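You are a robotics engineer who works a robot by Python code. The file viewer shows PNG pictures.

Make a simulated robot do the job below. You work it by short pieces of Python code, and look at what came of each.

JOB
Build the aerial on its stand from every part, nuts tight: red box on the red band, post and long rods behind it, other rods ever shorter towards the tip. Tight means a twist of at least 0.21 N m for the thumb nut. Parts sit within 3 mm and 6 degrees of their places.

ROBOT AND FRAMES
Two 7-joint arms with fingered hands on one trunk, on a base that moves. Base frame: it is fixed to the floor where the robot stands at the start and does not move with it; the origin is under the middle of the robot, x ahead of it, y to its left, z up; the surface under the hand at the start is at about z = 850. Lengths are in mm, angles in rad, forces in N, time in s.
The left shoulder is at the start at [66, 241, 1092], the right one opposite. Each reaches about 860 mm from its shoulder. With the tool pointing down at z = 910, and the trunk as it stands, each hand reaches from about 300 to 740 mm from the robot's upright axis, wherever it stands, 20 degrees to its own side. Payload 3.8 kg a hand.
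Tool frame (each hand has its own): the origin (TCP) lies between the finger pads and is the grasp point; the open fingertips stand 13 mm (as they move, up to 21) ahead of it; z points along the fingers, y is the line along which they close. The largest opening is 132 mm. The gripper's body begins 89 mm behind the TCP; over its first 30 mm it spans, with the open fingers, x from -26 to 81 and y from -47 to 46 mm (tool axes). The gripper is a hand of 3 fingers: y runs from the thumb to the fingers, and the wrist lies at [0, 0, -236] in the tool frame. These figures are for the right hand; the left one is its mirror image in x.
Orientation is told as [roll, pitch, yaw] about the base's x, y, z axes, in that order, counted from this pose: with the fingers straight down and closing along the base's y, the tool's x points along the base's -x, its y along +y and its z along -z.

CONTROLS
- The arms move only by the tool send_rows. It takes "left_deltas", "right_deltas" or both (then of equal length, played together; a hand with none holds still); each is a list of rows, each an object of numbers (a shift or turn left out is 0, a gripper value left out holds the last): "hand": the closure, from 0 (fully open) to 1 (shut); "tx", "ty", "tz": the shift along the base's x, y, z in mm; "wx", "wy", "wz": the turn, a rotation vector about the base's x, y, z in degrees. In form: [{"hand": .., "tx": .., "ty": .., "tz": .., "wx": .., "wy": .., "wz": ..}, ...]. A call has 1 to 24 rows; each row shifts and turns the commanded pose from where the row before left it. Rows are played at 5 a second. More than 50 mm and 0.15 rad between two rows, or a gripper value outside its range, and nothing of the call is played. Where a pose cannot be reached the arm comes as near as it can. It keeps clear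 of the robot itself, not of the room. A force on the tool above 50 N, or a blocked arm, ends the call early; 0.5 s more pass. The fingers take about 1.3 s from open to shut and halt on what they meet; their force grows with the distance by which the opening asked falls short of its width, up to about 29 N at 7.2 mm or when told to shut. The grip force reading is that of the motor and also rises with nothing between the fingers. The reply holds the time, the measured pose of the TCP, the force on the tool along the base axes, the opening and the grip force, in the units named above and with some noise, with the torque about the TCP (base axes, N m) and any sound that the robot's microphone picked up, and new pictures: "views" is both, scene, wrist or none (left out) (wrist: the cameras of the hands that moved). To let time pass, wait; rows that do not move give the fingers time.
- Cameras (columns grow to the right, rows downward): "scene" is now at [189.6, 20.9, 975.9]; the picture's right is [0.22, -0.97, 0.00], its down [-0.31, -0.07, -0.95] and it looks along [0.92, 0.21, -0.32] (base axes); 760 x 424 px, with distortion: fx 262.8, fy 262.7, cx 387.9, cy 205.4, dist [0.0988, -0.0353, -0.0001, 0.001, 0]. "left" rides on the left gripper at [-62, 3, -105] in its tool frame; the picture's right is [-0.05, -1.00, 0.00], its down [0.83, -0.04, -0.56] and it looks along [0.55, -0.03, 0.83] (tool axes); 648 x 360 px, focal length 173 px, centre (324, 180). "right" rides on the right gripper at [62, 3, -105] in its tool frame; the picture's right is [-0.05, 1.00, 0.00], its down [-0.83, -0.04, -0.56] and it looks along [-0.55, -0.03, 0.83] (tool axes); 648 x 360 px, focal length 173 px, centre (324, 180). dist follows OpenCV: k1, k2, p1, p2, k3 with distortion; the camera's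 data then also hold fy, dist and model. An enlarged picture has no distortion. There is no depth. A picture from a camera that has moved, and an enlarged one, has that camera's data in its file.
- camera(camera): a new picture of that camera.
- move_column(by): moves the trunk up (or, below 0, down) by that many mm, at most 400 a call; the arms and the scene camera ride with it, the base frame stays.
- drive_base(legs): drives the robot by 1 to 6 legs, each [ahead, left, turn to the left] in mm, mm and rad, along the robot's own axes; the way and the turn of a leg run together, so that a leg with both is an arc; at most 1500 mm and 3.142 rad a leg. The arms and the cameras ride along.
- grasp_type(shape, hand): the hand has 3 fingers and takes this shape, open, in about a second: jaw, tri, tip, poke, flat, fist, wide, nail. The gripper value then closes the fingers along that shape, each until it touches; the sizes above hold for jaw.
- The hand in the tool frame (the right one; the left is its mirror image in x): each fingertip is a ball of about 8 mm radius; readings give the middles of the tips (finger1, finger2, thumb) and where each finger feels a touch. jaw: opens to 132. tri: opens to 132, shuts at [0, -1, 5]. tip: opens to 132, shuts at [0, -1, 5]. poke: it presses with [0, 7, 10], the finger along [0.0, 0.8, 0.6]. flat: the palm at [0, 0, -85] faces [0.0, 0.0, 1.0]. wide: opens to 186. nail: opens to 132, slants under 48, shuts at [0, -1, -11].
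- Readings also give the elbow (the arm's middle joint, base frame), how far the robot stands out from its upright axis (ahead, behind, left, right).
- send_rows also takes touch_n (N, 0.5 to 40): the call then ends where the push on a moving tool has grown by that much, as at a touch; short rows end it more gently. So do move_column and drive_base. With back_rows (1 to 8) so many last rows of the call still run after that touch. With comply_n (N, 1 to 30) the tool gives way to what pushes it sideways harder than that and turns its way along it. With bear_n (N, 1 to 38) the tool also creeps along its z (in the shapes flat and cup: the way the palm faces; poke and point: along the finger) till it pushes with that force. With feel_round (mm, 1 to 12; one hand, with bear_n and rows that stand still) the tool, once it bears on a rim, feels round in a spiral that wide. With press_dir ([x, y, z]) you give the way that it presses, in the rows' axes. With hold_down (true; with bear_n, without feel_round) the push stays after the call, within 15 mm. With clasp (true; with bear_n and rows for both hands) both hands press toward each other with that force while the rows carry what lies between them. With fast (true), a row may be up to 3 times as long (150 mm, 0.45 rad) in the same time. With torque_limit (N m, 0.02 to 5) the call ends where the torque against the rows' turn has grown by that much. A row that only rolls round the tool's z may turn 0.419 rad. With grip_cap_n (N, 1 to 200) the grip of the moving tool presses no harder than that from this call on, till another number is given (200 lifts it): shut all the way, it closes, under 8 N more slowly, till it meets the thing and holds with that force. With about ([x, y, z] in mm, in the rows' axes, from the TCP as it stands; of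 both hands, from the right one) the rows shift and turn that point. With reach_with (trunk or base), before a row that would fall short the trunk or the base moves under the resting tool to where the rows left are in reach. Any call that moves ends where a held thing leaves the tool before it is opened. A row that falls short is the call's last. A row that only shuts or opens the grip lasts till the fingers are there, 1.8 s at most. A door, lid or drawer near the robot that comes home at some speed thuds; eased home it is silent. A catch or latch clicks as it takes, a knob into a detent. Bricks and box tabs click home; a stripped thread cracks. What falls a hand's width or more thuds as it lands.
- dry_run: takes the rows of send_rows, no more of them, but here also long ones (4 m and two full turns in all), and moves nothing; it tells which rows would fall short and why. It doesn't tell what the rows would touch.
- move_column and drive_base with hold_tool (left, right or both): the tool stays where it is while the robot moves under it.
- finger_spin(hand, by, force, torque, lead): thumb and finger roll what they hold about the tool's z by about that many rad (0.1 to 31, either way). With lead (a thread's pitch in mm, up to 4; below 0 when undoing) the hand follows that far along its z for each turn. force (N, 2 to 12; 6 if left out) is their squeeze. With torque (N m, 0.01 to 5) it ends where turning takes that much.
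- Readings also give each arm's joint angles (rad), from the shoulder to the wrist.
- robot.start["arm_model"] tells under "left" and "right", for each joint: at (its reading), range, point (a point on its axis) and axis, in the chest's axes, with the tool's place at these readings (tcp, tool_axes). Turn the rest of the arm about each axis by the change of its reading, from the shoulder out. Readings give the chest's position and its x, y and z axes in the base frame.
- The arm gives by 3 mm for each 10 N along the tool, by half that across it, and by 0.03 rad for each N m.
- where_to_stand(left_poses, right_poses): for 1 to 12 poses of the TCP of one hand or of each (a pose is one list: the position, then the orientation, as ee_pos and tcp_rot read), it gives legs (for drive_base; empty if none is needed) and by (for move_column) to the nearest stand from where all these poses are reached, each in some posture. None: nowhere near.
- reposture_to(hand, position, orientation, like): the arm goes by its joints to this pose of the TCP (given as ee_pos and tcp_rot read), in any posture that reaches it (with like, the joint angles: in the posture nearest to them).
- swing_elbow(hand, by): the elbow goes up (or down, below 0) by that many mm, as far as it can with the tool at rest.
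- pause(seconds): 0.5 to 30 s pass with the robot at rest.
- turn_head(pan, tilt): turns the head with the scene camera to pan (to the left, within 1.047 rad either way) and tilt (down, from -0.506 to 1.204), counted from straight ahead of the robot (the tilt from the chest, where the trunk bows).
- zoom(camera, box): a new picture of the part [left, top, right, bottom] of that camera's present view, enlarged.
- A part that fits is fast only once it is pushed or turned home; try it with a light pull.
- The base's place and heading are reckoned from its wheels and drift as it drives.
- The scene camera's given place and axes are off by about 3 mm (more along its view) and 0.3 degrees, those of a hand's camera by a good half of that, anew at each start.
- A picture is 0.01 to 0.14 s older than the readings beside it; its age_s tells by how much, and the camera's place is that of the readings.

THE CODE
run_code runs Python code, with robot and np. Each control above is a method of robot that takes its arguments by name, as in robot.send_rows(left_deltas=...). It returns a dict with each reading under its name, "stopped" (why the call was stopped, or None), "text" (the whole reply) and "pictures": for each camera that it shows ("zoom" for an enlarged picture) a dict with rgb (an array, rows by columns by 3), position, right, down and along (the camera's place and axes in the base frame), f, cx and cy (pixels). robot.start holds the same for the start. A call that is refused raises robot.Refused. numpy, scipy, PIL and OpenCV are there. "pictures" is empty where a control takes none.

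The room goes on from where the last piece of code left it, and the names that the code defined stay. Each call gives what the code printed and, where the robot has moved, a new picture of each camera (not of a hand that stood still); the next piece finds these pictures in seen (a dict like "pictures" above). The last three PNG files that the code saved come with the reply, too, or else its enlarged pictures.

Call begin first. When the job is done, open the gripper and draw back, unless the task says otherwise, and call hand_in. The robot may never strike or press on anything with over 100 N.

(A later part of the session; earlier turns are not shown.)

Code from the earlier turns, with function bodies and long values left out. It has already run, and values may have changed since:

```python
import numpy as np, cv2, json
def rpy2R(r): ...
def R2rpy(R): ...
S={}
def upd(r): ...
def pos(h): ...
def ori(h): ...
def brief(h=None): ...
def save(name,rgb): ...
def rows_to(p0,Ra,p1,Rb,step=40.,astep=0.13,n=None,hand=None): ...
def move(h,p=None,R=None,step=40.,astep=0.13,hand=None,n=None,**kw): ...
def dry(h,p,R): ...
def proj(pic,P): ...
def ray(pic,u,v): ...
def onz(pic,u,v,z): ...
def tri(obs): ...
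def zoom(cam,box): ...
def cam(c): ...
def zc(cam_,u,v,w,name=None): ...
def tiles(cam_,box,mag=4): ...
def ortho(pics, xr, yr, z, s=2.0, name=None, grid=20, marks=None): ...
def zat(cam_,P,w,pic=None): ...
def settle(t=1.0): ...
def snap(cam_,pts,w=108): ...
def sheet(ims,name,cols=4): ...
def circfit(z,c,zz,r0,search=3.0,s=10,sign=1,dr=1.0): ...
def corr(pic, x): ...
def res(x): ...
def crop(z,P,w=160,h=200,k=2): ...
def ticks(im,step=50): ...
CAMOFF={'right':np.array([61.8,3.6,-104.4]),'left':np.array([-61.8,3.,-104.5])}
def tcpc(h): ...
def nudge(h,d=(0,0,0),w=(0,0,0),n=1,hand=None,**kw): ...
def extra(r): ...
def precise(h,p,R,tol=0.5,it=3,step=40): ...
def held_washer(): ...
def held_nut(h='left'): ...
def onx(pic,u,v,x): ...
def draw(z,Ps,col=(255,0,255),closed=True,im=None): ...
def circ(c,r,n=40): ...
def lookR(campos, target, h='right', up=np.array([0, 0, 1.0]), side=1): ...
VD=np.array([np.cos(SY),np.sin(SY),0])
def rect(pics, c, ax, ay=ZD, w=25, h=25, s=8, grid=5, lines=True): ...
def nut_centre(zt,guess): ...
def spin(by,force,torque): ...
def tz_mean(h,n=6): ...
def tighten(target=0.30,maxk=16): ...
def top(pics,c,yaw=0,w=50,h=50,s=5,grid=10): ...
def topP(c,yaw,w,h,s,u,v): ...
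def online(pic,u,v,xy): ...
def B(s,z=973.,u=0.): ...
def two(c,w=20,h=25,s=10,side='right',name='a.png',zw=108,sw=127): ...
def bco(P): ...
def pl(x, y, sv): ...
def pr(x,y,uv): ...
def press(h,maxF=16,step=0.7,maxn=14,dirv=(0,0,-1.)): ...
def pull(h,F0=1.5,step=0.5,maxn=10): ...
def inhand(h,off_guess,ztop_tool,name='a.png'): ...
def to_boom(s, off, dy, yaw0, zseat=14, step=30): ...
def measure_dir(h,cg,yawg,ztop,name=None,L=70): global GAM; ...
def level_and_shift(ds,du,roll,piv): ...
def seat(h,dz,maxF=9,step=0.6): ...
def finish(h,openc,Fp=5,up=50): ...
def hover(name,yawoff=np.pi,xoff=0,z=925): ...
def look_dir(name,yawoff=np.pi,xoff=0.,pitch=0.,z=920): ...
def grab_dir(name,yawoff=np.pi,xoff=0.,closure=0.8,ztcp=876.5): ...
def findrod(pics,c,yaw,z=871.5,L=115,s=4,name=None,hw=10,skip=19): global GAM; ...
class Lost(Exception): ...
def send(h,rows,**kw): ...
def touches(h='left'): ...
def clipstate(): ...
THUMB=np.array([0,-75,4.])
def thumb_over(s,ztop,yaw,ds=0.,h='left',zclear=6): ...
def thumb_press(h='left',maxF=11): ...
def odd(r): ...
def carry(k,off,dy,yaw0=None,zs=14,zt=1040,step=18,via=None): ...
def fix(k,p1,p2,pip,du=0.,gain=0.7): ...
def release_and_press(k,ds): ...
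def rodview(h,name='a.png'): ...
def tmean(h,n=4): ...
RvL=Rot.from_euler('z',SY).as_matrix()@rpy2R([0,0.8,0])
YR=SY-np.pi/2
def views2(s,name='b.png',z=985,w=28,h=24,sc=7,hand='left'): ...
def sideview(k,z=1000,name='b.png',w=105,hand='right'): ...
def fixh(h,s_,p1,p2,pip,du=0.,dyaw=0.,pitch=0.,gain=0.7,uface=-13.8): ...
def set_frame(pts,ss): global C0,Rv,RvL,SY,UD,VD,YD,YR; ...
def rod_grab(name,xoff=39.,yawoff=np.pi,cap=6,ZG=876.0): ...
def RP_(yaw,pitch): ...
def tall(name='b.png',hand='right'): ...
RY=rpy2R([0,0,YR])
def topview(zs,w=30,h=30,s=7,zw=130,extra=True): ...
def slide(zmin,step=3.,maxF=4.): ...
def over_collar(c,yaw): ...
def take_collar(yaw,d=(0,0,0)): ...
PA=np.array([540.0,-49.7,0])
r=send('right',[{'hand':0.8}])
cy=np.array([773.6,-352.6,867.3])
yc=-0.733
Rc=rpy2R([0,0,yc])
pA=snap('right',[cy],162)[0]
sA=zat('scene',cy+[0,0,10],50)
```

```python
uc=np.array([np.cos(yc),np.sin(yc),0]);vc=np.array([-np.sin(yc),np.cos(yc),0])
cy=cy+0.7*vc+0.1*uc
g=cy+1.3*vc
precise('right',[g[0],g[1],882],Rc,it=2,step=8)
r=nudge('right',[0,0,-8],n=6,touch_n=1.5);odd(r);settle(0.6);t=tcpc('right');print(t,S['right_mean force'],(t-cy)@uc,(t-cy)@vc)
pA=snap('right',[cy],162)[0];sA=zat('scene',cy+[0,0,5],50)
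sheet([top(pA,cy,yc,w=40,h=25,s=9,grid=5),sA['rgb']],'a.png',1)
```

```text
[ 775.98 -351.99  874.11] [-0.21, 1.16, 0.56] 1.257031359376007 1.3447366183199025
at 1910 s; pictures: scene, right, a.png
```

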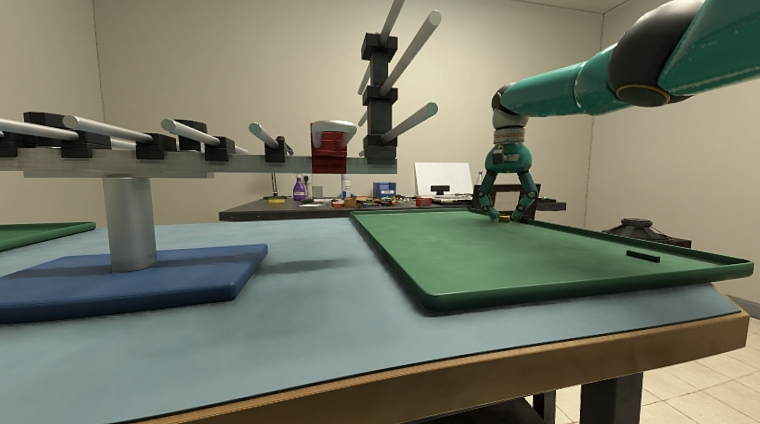

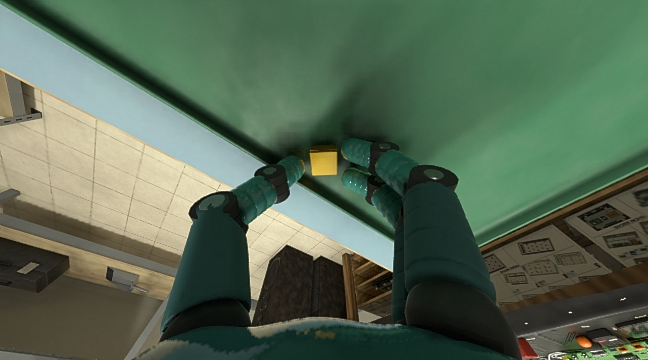

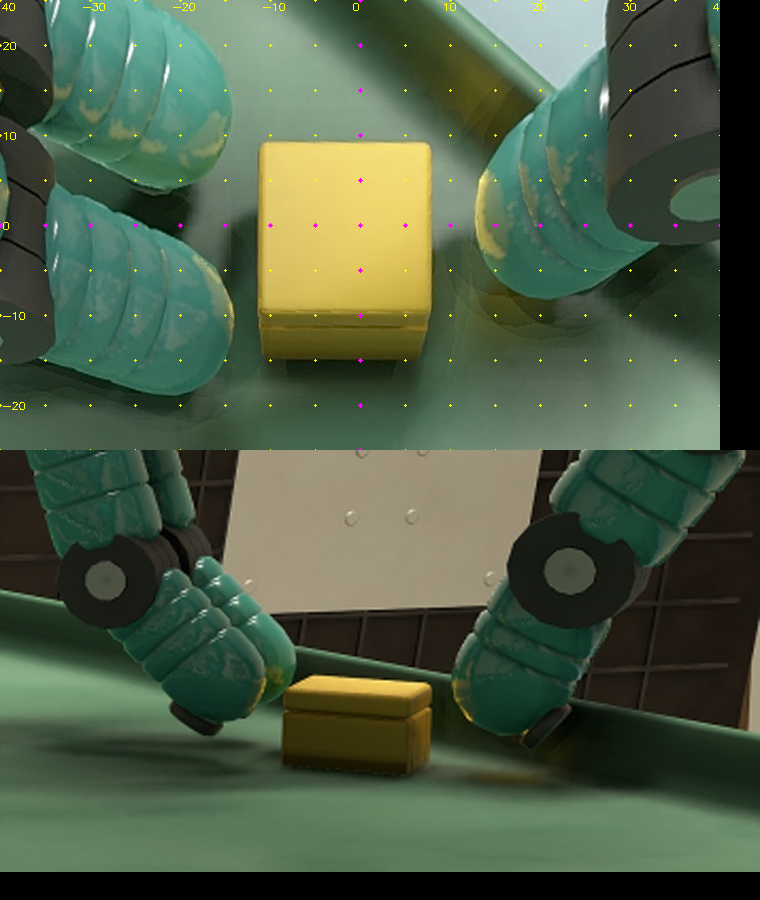

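```python
r=nudge('right',2.8*vc-1.2*uc,n=2);settle(0.5);print(S['right_mean force'])
r=nudge('right',[0,0,-7],n=8,touch_n=1.5);odd(r);settle(0.6);t=tcpc('right');print(t,S['right_mean force'],(t-cy)@uc,(t-cy)@vc,touches('right'))
pA=snap('right',[cy],162)[0];sA=zat('scene',cy+[0,0,5],50)
sheet([top(pA,cy-[0,0,1],yc,w=40,h=25,s=9,grid=5),sA['rgb']],'a.png',1)
```

```text
[-0.37, 0.15, -0.39]
STOPPED: stopped in row 8 (right hand): the force on the tool changed by as much as was asked; the commanded pose now l
[ 775.28 -349.7   869.82] [-0.29, 0.16, 0.4] -0.7910659439305536 2.579905333539652 None
at 1914 s; pictures: scene, right, a.png
```

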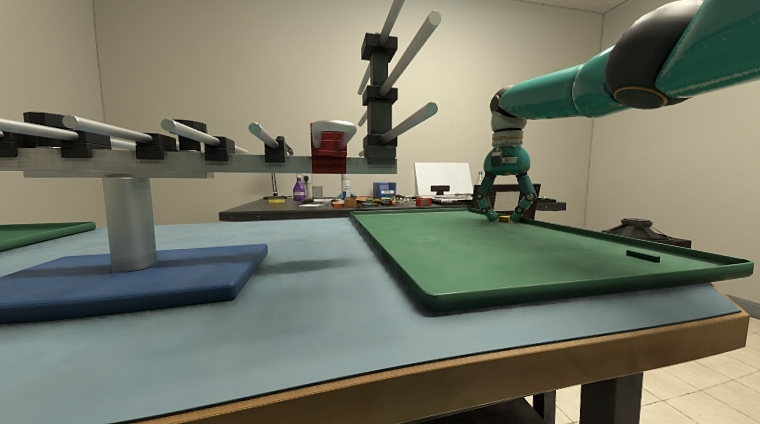

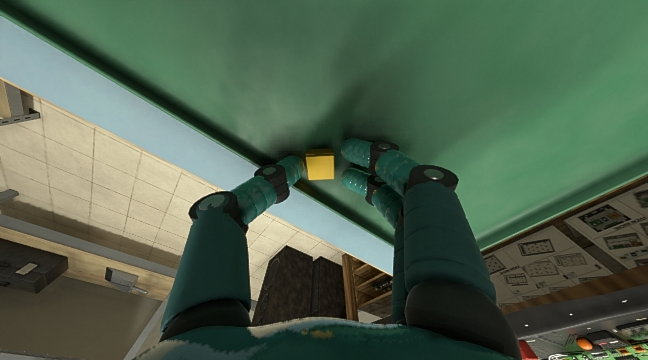

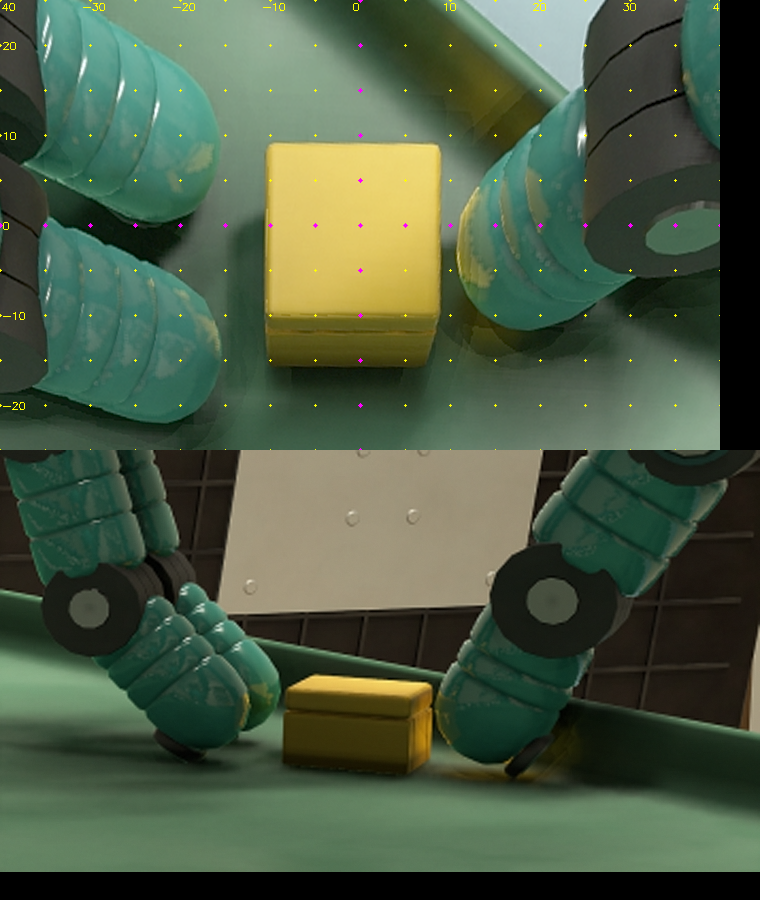

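```python
r=nudge('right',0.9*uc-0.5*vc);settle(0.5);print(tcpc('right'),S['right_mean force'])
r=send('right',[{'hand':1.0}],grip_cap_n=7);odd(r);settle(1.0)
print(S['right_finger_gap'],S['right_finger_force'],touches('right'),S['right_mean force'],tcpc('right'))
r=nudge('right',[0,0,12]+4*vc,n=6);odd(r);settle(0.8)
t=tcpc('right');print(t,S['right_finger_gap'],S['right_finger_force'],touches('right'),S['right_mean force'])
c2=t+[0,0,-3];pA=snap('right',[c2],162)[0];sA=zat('scene',c2,50)
sheet([top(pA,c2,yc,w=40,h=25,s=9,grid=5),sA['rgb']],'a.png',1)
```

```text
[ 775.08 -351.4   869.92] [0.16, 0.3, 0.24]
16.3 4.9 [[10.7, 9.7, 5.2], [-8.3, 10.9, 4.6], [-0.1, -9.1, 4.1]] [0.29, -0.27, -0.5] [ 775.22 -351.25  869.81]
[ 777.32 -347.85  880.11] 16.3 4.7 [[11.6, 10.6, 4.6], [-8.0, 11.0, 4.5], [0.4, -8.9, 4.3]] [-0.17, 0.01, 0.11]
at 1920 s; pictures: scene, right, a.png
```

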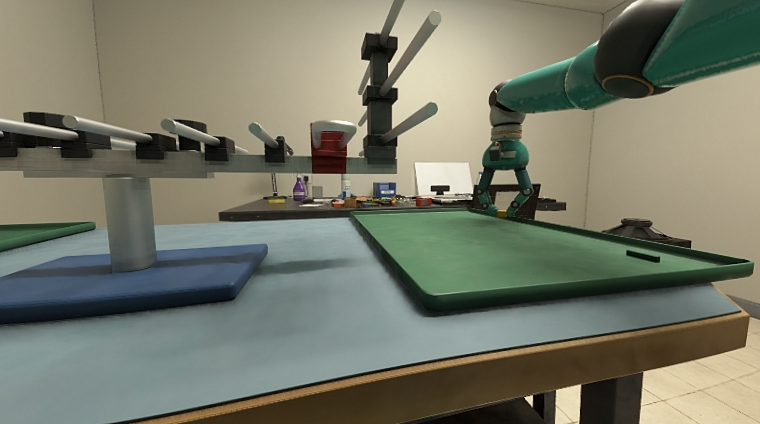

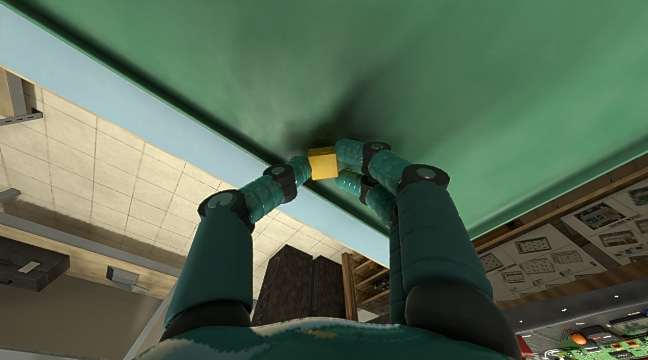

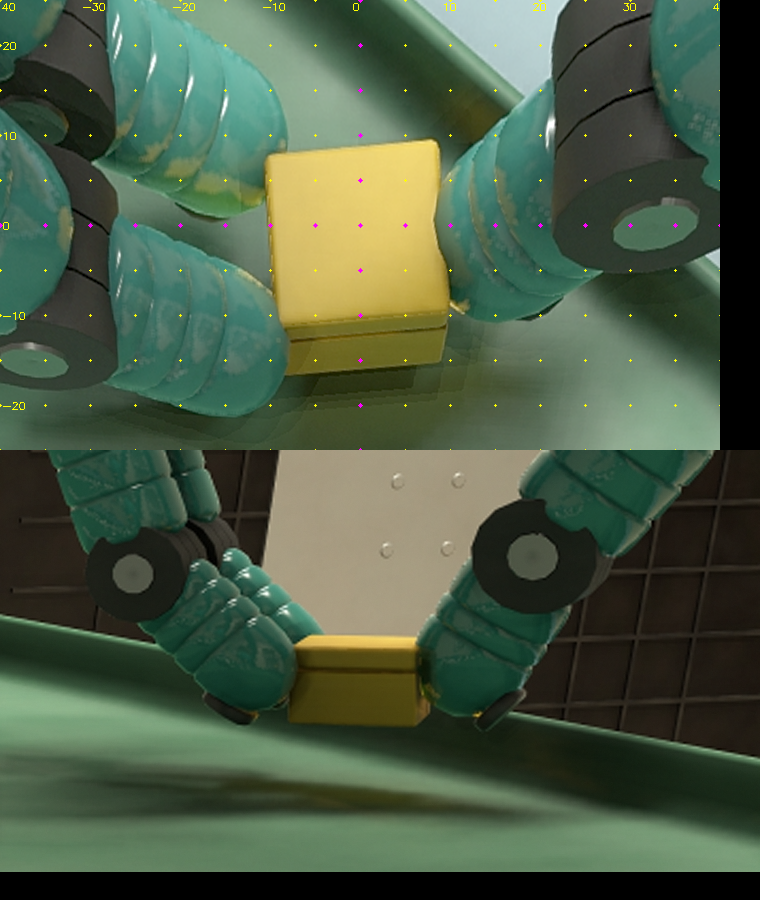

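```python
r=move('right',[640,-240,884],rpy2R([0,0,YR-0.09]),step=12,astep=0.06);odd(r);settle(2.0)
t=tcpc('right');print(t,S['right_finger_gap'],S['right_finger_force'],touches('right'),S['right_mean force'],R2rpy(ori('right')))
c2=t+[0,0,-3];pA=snap('right',[c2],162)[0];sA=zat('scene',c2,60)
sheet([top(pA,c2,YR-0.09,w=40,h=25,s=9,grid=5),sA['rgb']],'a.png',1)
```

```text
[ 638.66 -241.23  883.3 ] 16.3 5.0 [[11.9, 9.0, 4.9], [-7.7, 10.8, 4.7], [1.0, -9.4, 3.9]] [0.11, -0.21, -0.02] [-0.    0.01  0.03]
at 1926 s; pictures: scene, right, a.png
```

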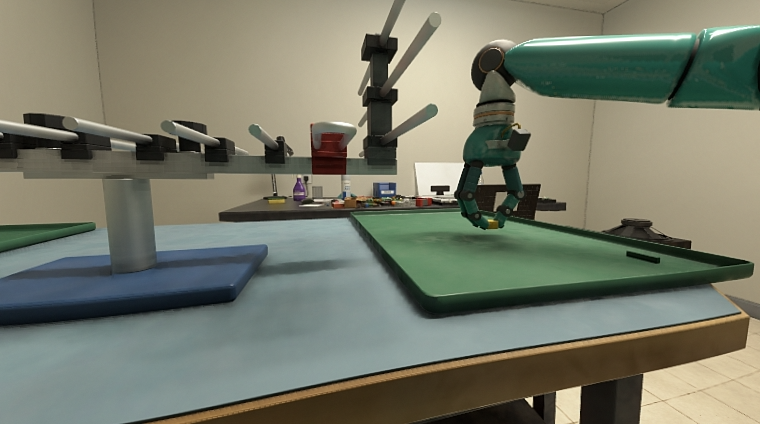

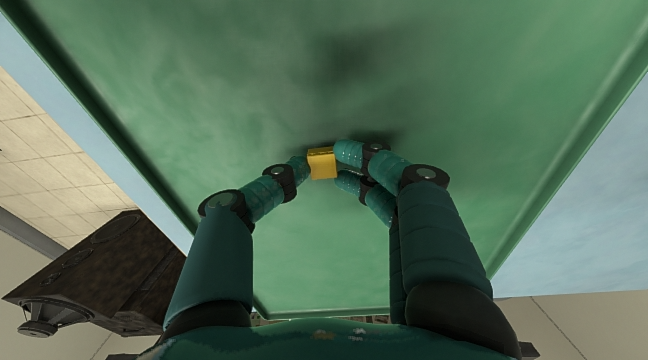

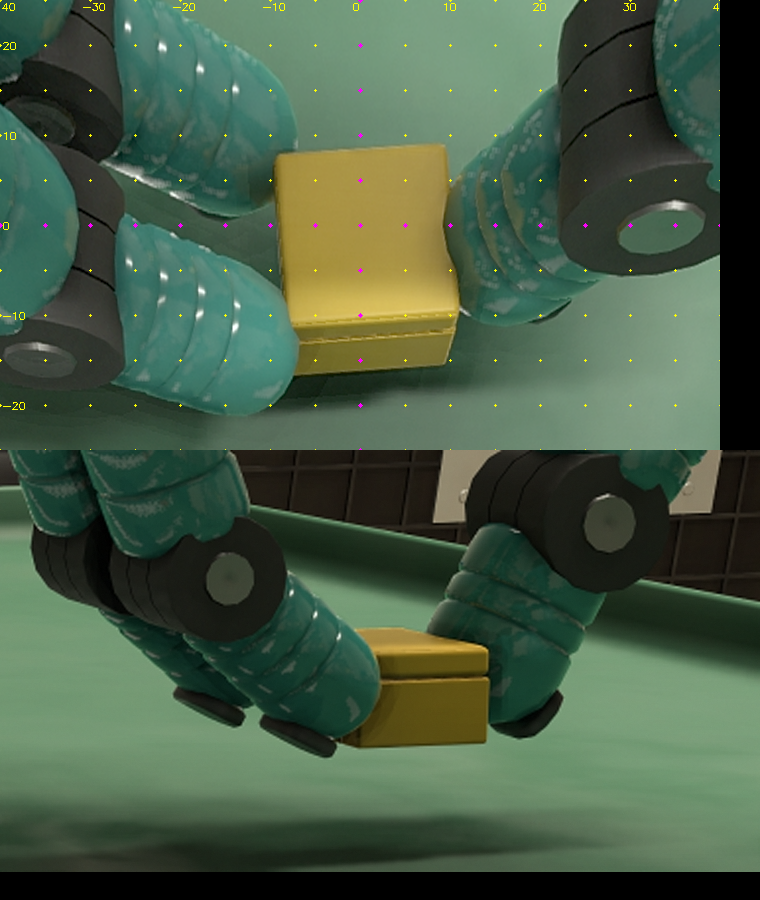

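```python
print(RvL,R2rpy(RvL),CAMOFF)
r=upd(robot.move_column(by=70));odd(r);print(r['stopped'],pos('right'),pos('left'),touches('right'))
RC=rpy2R([0,0,YR-0.07])
r=move('right',[590,-200,1140],RC,step=15);odd(r);settle(0.5)
print(touches('right'),S['right_finger_gap'],cam('scene')['position'])
```

```text
[[ 0.08 -0.99  0.09]
 [-0.69 -0.12 -0.71]
 [ 0.72  0.   -0.7 ]] [0.   0.8  1.69] {'right': array([  61.8,    3.6, -104.4]), 'left': array([ -61.9,    3.4, -105.6])}
None [ 640.1 -242.   951.3] [ 444.8  326.1 1186.8] [[10.6, 8.6, 5.4], [-7.9, 10.5, 5.7], [1.1, -8.5, 3.6]]
[[10.9, 8.6, 4.1], [-8.0, 10.7, 4.7], [1.7, -9.1, 4.3]] 14.8 [ 243.4  -19.6 1030.2]
at 1932 s; pictures: scene, right, left
```

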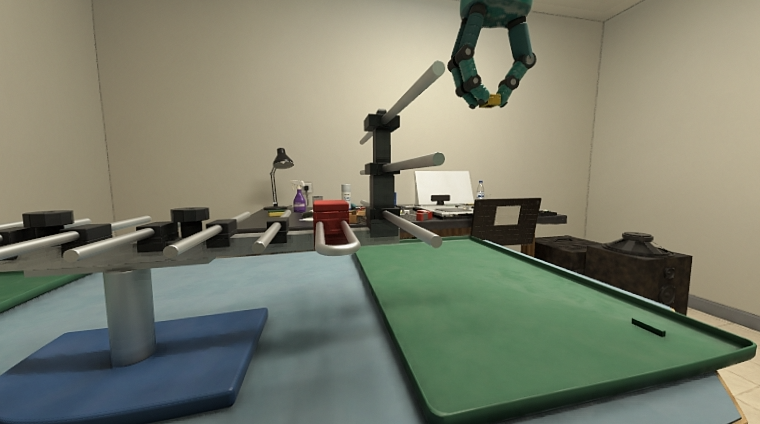

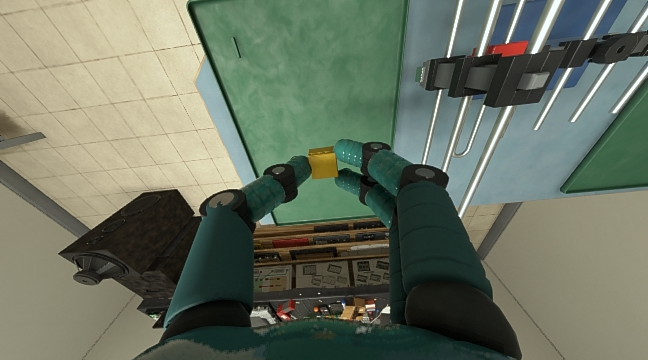

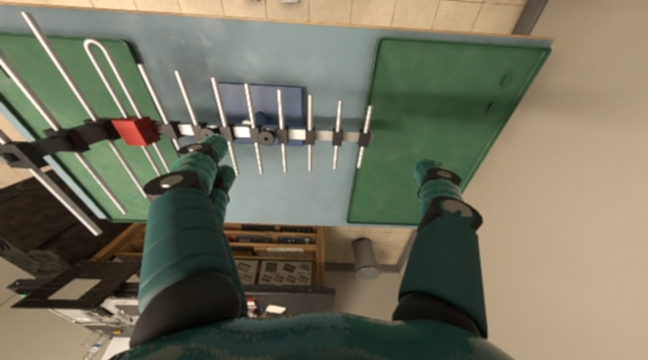

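```python
PA=np.array([540.4,-49.2,0])
precise('right',PA+[0,0,1138],RC,it=2,step=12)
r=nudge('right',[0,0,-11],n=5,touch_n=1.5);odd(r);settle(0.7)
def capview():
    pA,o,t=topview([-3.3,1098.5],zw=162,s=9,w=25,h=28);print(t,R2rpy(ori('right')),S['right_mean force'])
    sA=zat('scene',B(-235,1110),110)
    sheet(o,'a.png',2);save('b.png',rect(sA,B(-235,1110),-VD,w=30,h=22,s=12))
    return pA,sA
pA,sA=capview()
```

```text
[ 540.98  -50.07 1127.68] [0.01 0.   0.05] [0.13, 0.42, 0.19]
at 1941 s; pictures: scene, right, a.png, b.png
```

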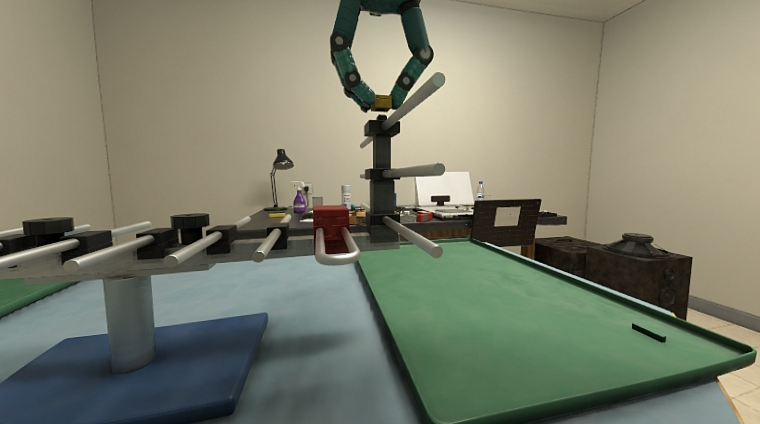

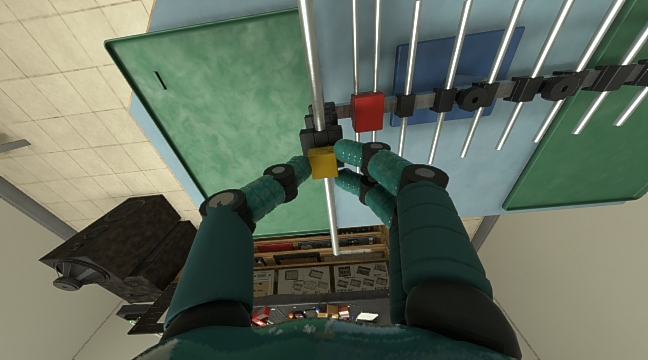

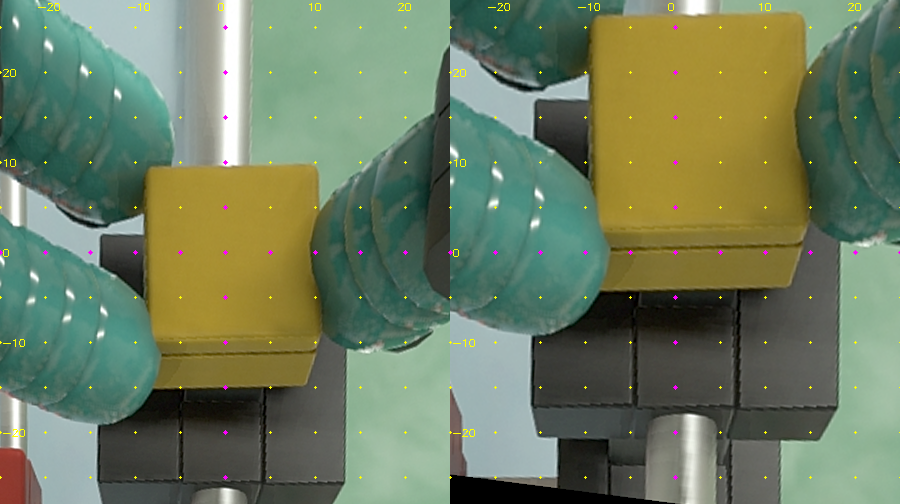

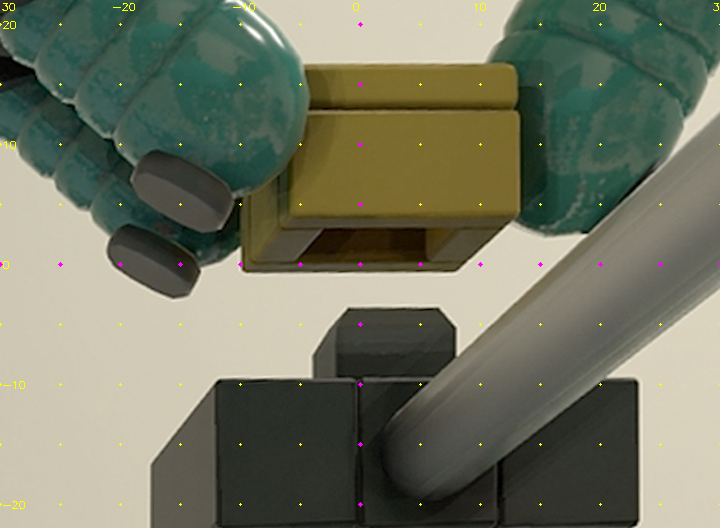

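```python
r=nudge('right',-0.4*VD+[0,0,-4],n=4,touch_n=1.5);odd(r);settle(0.5);print(tcpc('right'),S['right_mean force'])
for k in range(10):
    r=nudge('right',[0,0,-1.3],n=2,touch_n=1.5);h=odd(r);r=settle(0.5);h+=odd(r);F=np.array(S['right_mean force']);t=tcpc('right');print(t,F)
    if F[2]>1.3 or h or t[2]<1114.5: break
pA,sA=capview()
```

```text
[ 539.97  -51.26 1124.72] [0.36, -0.1, 0.06]
[ 539.97  -49.86 1122.02] [-0.27  0.21 -0.19]
[ 539.17  -49.96 1120.42] [ 0.12  0.24 -0.11]
[ 539.77  -48.76 1120.22] [0.57 0.12 0.23]
[ 540.77  -50.76 1119.22] [0.28 0.36 0.12]
[ 540.27  -50.46 1116.12] [-0.05  0.15 -0.16]
[ 541.07  -50.46 1115.62] [ 0.   -0.05  0.13]
[ 541.17  -49.36 1114.22] [0.09 0.21 0.12]
[ 541.17  -49.36 1114.22] [0.01 0.   0.04] [0.09, 0.21, 0.12]
at 1950 s; pictures: scene, right, a.png, b.png
```

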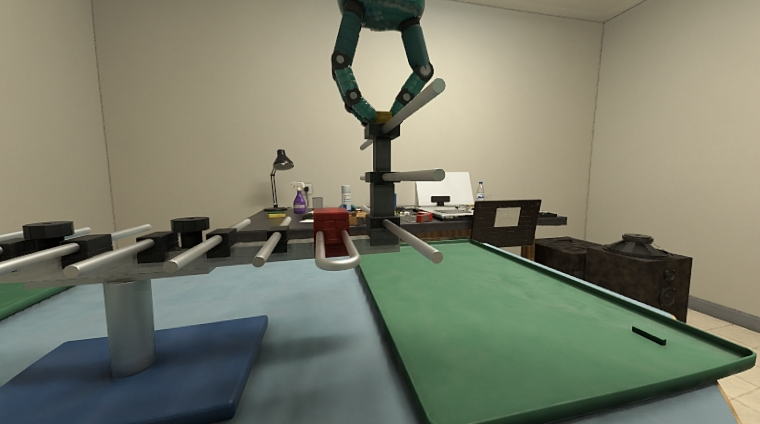

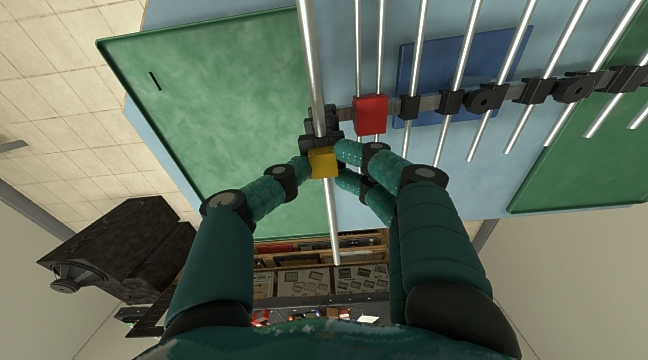

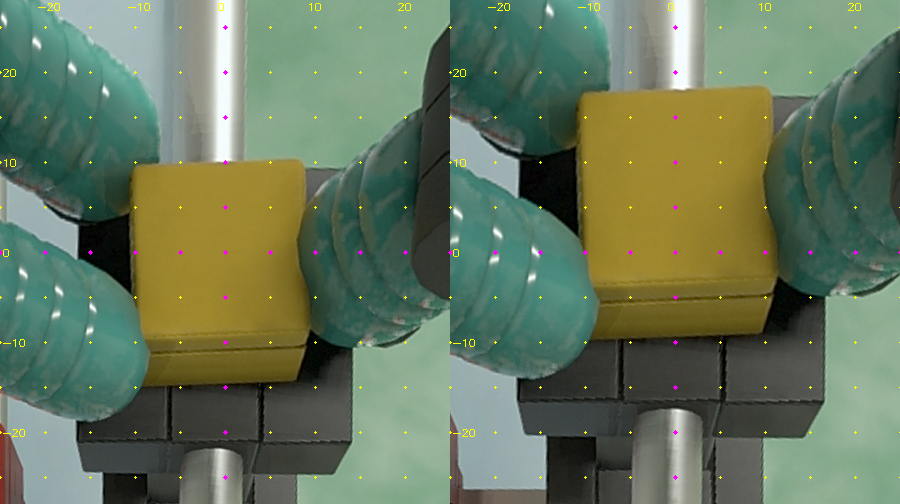

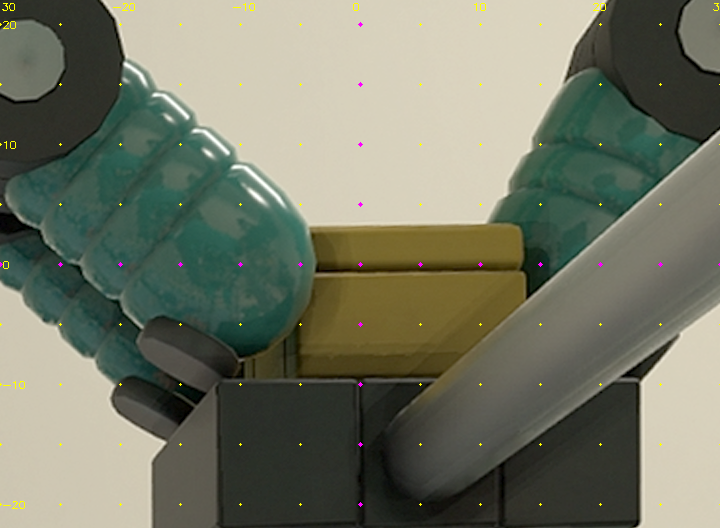

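```python
for k in range(8):
    r=nudge('right',[0,0,-0.6]);h=odd(r);r=settle(0.5);h+=odd(r);F=np.array(S['right_mean force']);t=tcpc('right');print(t,F,touches('right'))
    if F[2]>3 or h: break
pA,sA=capview()
```

```text
[ 540.87  -49.36 1113.52] [-0.02 -0.06  0.5 ] [[10.1, 10.0, 5.3], [-7.6, 10.8, 5.0], [1.7, -9.0, 4.0]]
[ 540.76  -49.15 1113.22] [ 0.16 -0.1   2.09] [[11.2, 9.1, 7.0], [-8.3, 11.4, 6.6], [1.4, -9.5, 4.1]]
[ 540.76  -48.75 1112.32] [ 0.52 -0.07  2.47] [[10.9, 10.6, 7.2], [-7.7, 12.2, 7.4], [1.3, -8.3, 3.6]]
   >> ['heard: pop']
[ 539.96  -49.25 1110.82] [0.16 0.09 2.36] [[11.1, 10.6, 6.2], [-8.8, 12.1, 7.3], [0.7, -9.3, 4.0]]
[ 539.96  -49.25 1110.82] [0.01 0.   0.04] [0.47, -0.08, 2.54]
at 1957 s; pictures: scene, a.png, b.png
```

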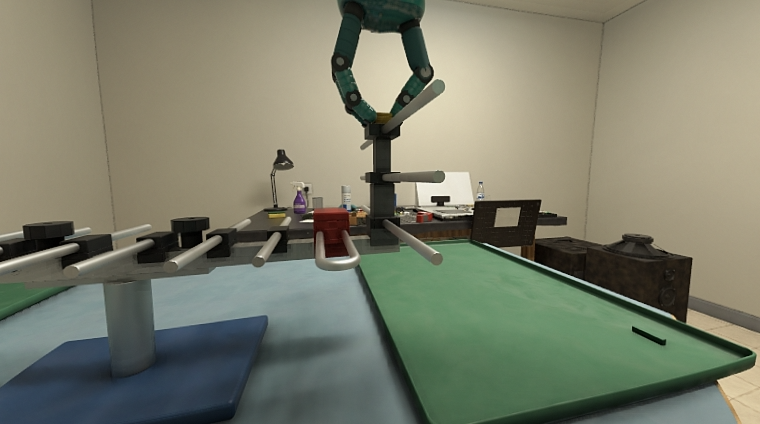

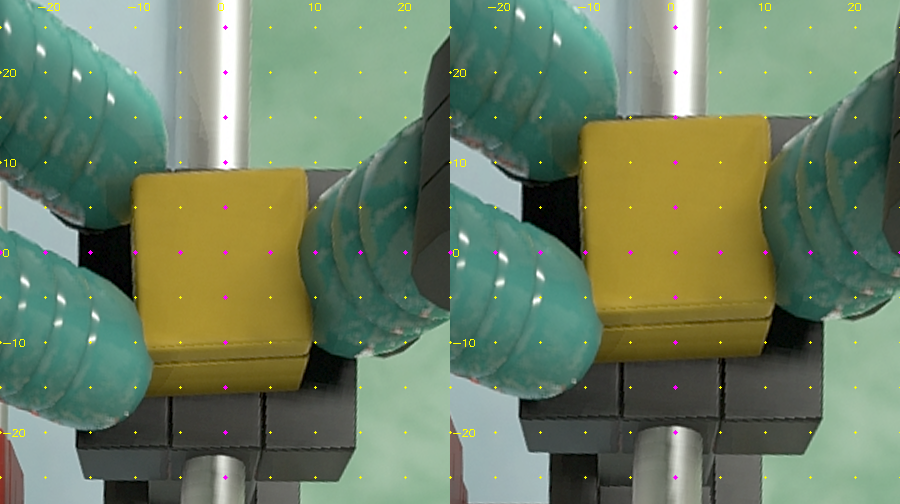

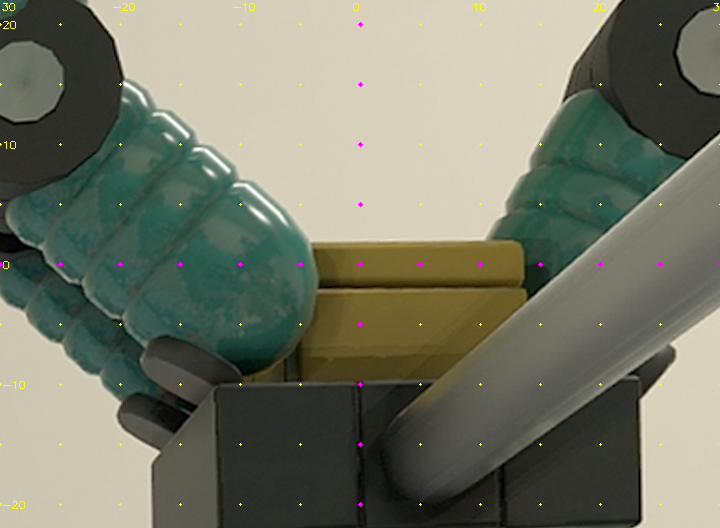

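```python
for k in range(10):
    r=nudge('right',[0,0,0.6]);h=odd(r);r=settle(0.6);h+=odd(r);F=np.array(S['right_mean force']);t=tcpc('right');print(t,F)
    if F[2]<-1.2 or h or t[2]>1115: break
pA,sA=capview()
```

```text
[ 539.96  -49.25 1110.82] [ 0.18 -0.09  2.65]
[ 539.97  -49.36 1111.12] [0.26 0.11 0.76]
[ 539.67  -48.46 1113.52] [-0.14 -0.21 -0.49]
[ 539.67  -48.46 1113.52] [ 0.11 -0.53 -0.1 ]
[ 540.07  -49.36 1114.12] [ 0.16 -0.1  -0.26]
[ 540.07  -49.36 1114.12] [-0.09 -0.01  0.06]
[ 540.47  -50.06 1115.02] [0.17 0.18 0.1 ]
[ 540.47  -50.06 1115.02] [0.01 0.   0.04] [0.17, 0.18, 0.1]
at 1964 s; pictures: scene, right, a.png, b.png
```

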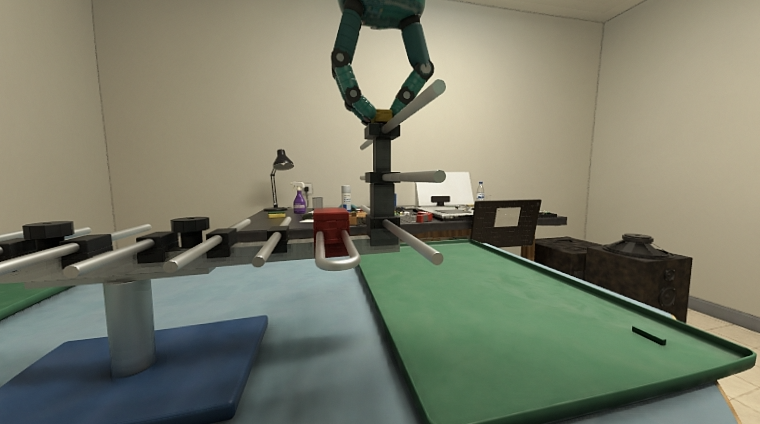

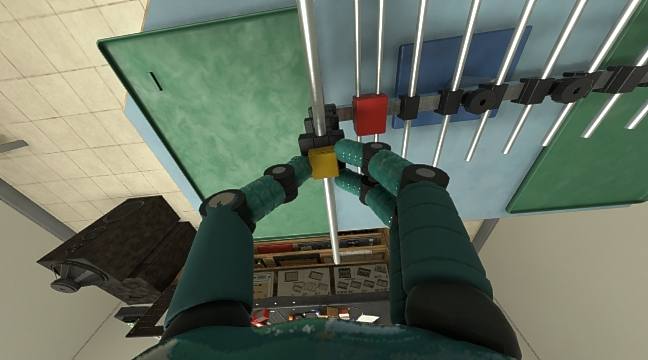

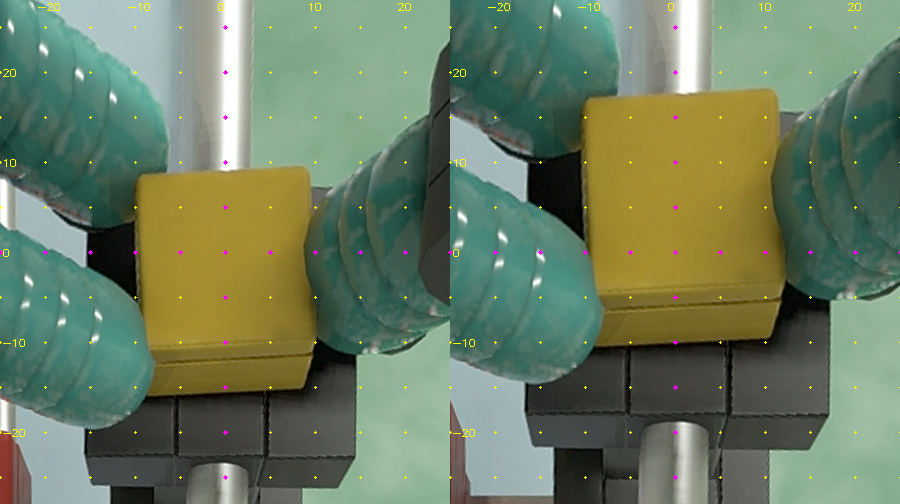

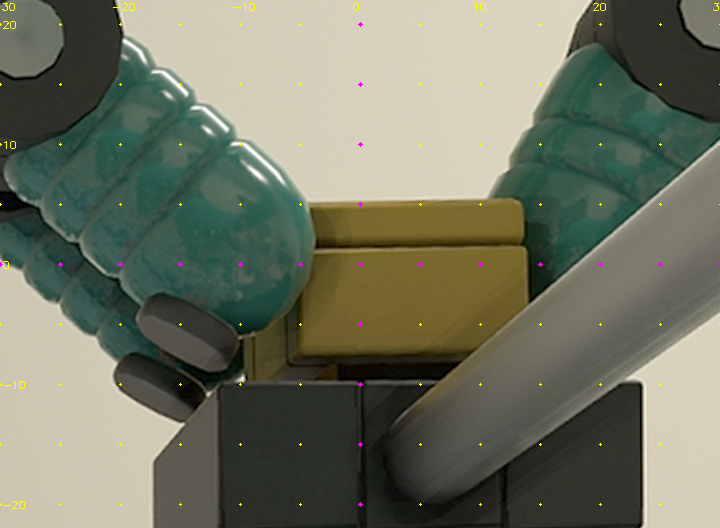

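```python
r=nudge('right',[0,0,-4.5],n=6,touch_n=1.0);odd(r);r=settle(0.5);odd(r);print(tcpc('right'),S['right_mean force'])
r=upd(robot.send_rows(right_deltas=[{'hand':0.75}],grip_cap_n=200));print(r['stopped']);odd(r);r=settle(0.6);odd(r)
r=nudge('right',[0,0,35],n=5);odd(r);r=settle(0.6);odd(r)
p=cam('scene');c=B(-235,1040);uv=proj(p,[c+[0,0,80]+VD*80,c+[0,0,80]-VD*40,c-[0,0,90]+VD*80,c-[0,0,90]-VD*40])
TT=tiles('scene',[uv[:,0].min(),uv[:,1].min(),uv[:,0].max(),uv[:,1].max()],6)
save('b.png',rect(TT,B(-215,1035),-VD,w=55,h=85,s=6,grid=10))
print(THUMB)
```

```text
STOPPED: stopped in row 6 (right hand): the force on the tool changed by as much as was asked; the commanded pose now l
   >> ['heard: snap']
[ 541.77  -50.56 1112.52] [0.17, -0.37, 1.06]
None
[  0. -75.   4.]
at 1970 s; pictures: scene, right, b.png
```

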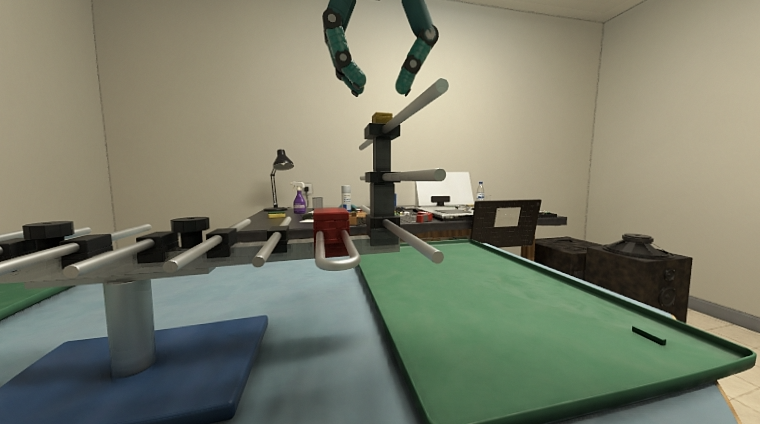

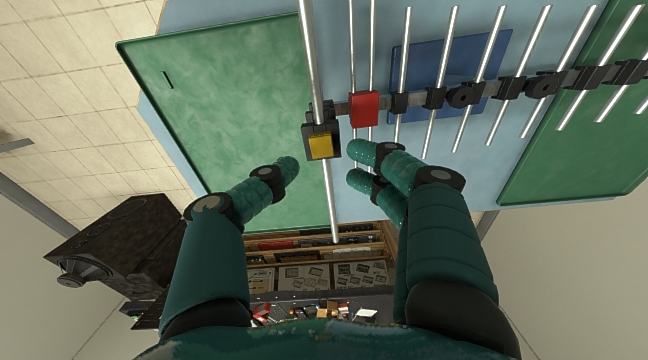

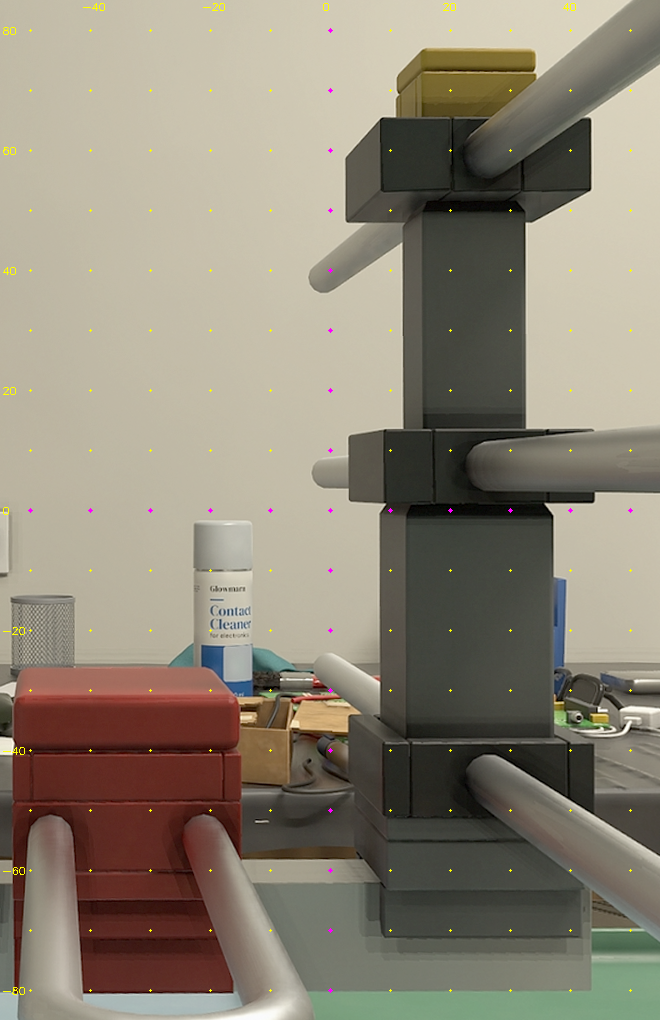

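```python
print(robot.camera(camera='right')['text'][:600])
```

```text
taken
at 1970 s; pictures: none, as the robot has not moved
```

```python
HEARD=[]
def upd(r):
    for k,v in r.items():
        if k not in('pictures','text'): S[k]=v
    for l in r['text'].split('\n'):
        if 'heard' in l: HEARD.append((r.get('time_s'),l));print('  ** ',r.get('time_s'),l)
    return r
r=nudge('right',[0,0,10],n=1)
r=send('right',[{'hand':0.0}]);settle(0.5);print(S['right_fingertips'])
tg=np.array([540.3,-49.4,1110.5+8.5+6])-RY@THUMB
move('right',tg+[0,0,25],RY,step=15)
precise('right',tg+[0,0,10],RY,it=1,step=10);precise('right',tg,RY,it=1,step=5)
c=B(-235,1112);pA=snap('right',[c],130)[0];sA=zat('scene',c,110)
print(tcpc('right'),tcpc('right')+ori('right')@THUMB)
sheet([top(pA,B(-235,1110.5),YR,w=25,h=25,s=9,grid=5),rect(sA,B(-235,1115),-VD,w=28,h=25,s=9)],'a.png',2)
```

```text
[[12.8, 74.3, 4.8], [-11.8, 74.0, 4.7], [-0.1, -74.9, 3.8]]
[ 530.42   26.41 1131.05] [ 539.64  -48.   1126.6 ]
at 1980 s; pictures: scene, right, a.png
```

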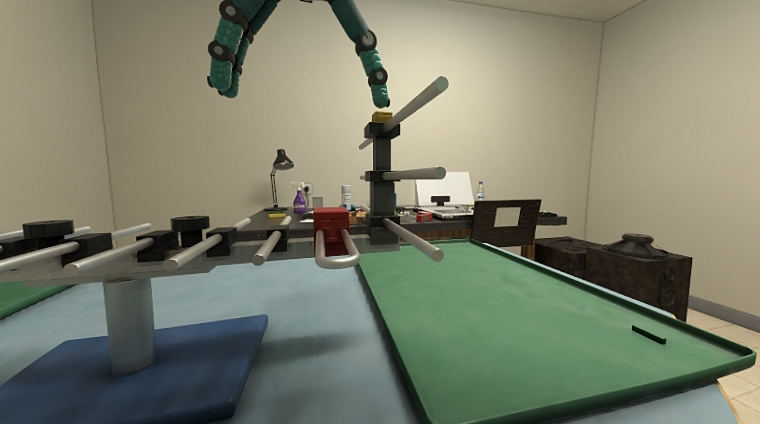

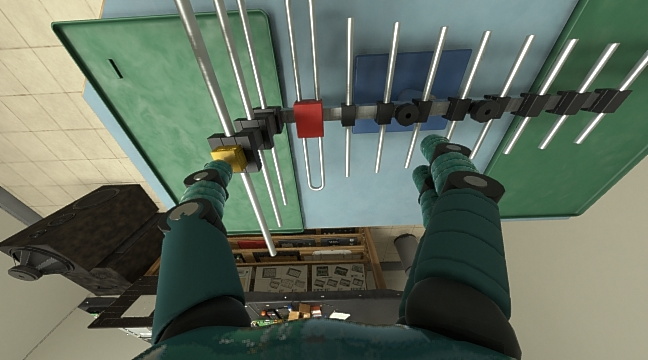

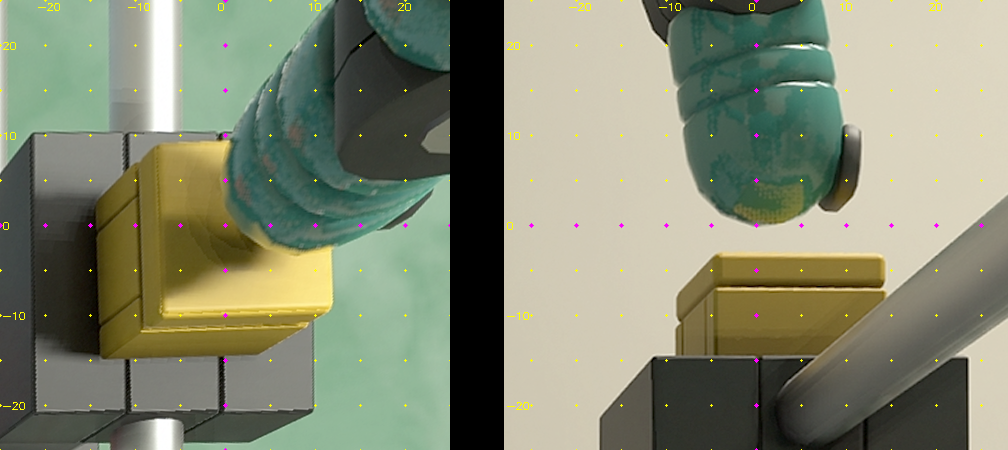

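```python
nudge('right',-1.5*VD);settle(0.5)
sn=thumb_press('right',maxF=9);print(HEARD)
c=B(-235,1112);sA=zat('scene',c,110)
save('a.png',rect(sA,B(-235,1115),-VD,w=28,h=25,s=9))
```

```text
STOPPED: stopped in row 10 (right hand): the force on the tool changed by as much as was asked; the commanded pose now 
[ 530.07   24.43 1123.57] [-0.02, 1.07, 2.04] [-, -, [0.2, -74.5, 12.3]]
0 1122.2 [-0.45  0.19  2.49]
1 1122.5 [-0.44 -0.11  2.88]
2 1121.9 [-0.21 -0.13  4.31]
3 1122.1 [-0.04 -0.06  5.  ]
4 1121.8 [0.42 0.05 6.18]
5 1121.8 [0.18 0.26 6.26]
6 1122.1 [-0.01  0.31  6.76]
7 1122.7 [-0.27  0.38  8.19]
  **  1992.0 heard: snap
   >> ['heard: snap']
8 1120.4 [-0.3   0.84  8.72]
  **  1993.0 heard: pop
snap [-, -, [1.3, -77.3, 10.1]]
[(1992.0, 'heard: snap'), (1993.0, 'heard: pop')]
at 1993 s; pictures: scene, right, a.png
```

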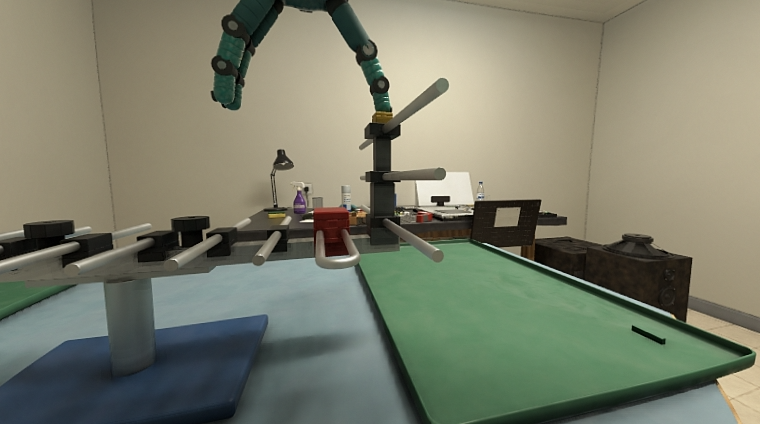

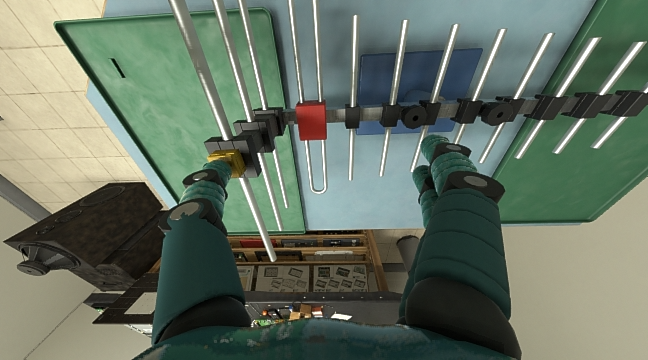

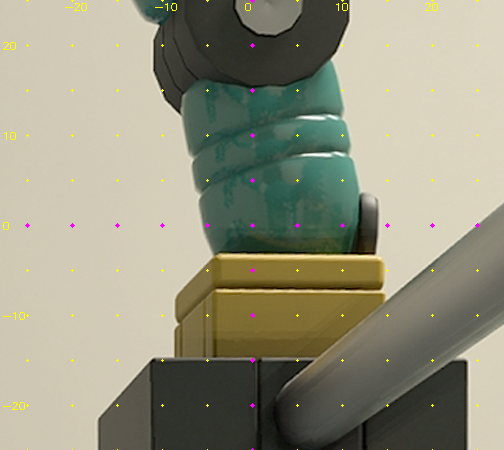

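```python
r=settle(2.0);print(S['right_mean force'],S['right_ft_torque'],touches('right'))
def postview(name='b.png'):
    p=cam('scene');c=B(-235,1040);uv=proj(p,[c+[0,0,80]+VD*80,c+[0,0,80]-VD*40,c-[0,0,90]+VD*80,c-[0,0,90]-VD*40])
    TT=tiles('scene',[uv[:,0].min(),uv[:,1].min(),uv[:,0].max(),uv[:,1].max()],6)
    save(name,rect(TT,B(-215,1035),-VD,w=55,h=85,s=6,grid=10));return TT
TT1=postview()
```

```text
[-0.12, 0.2, 9.66] [-0.69, -0.06, -0.01] [-, -, [-0.5, -74.9, 10.4]]
at 1995 s; pictures: scene, b.png
```

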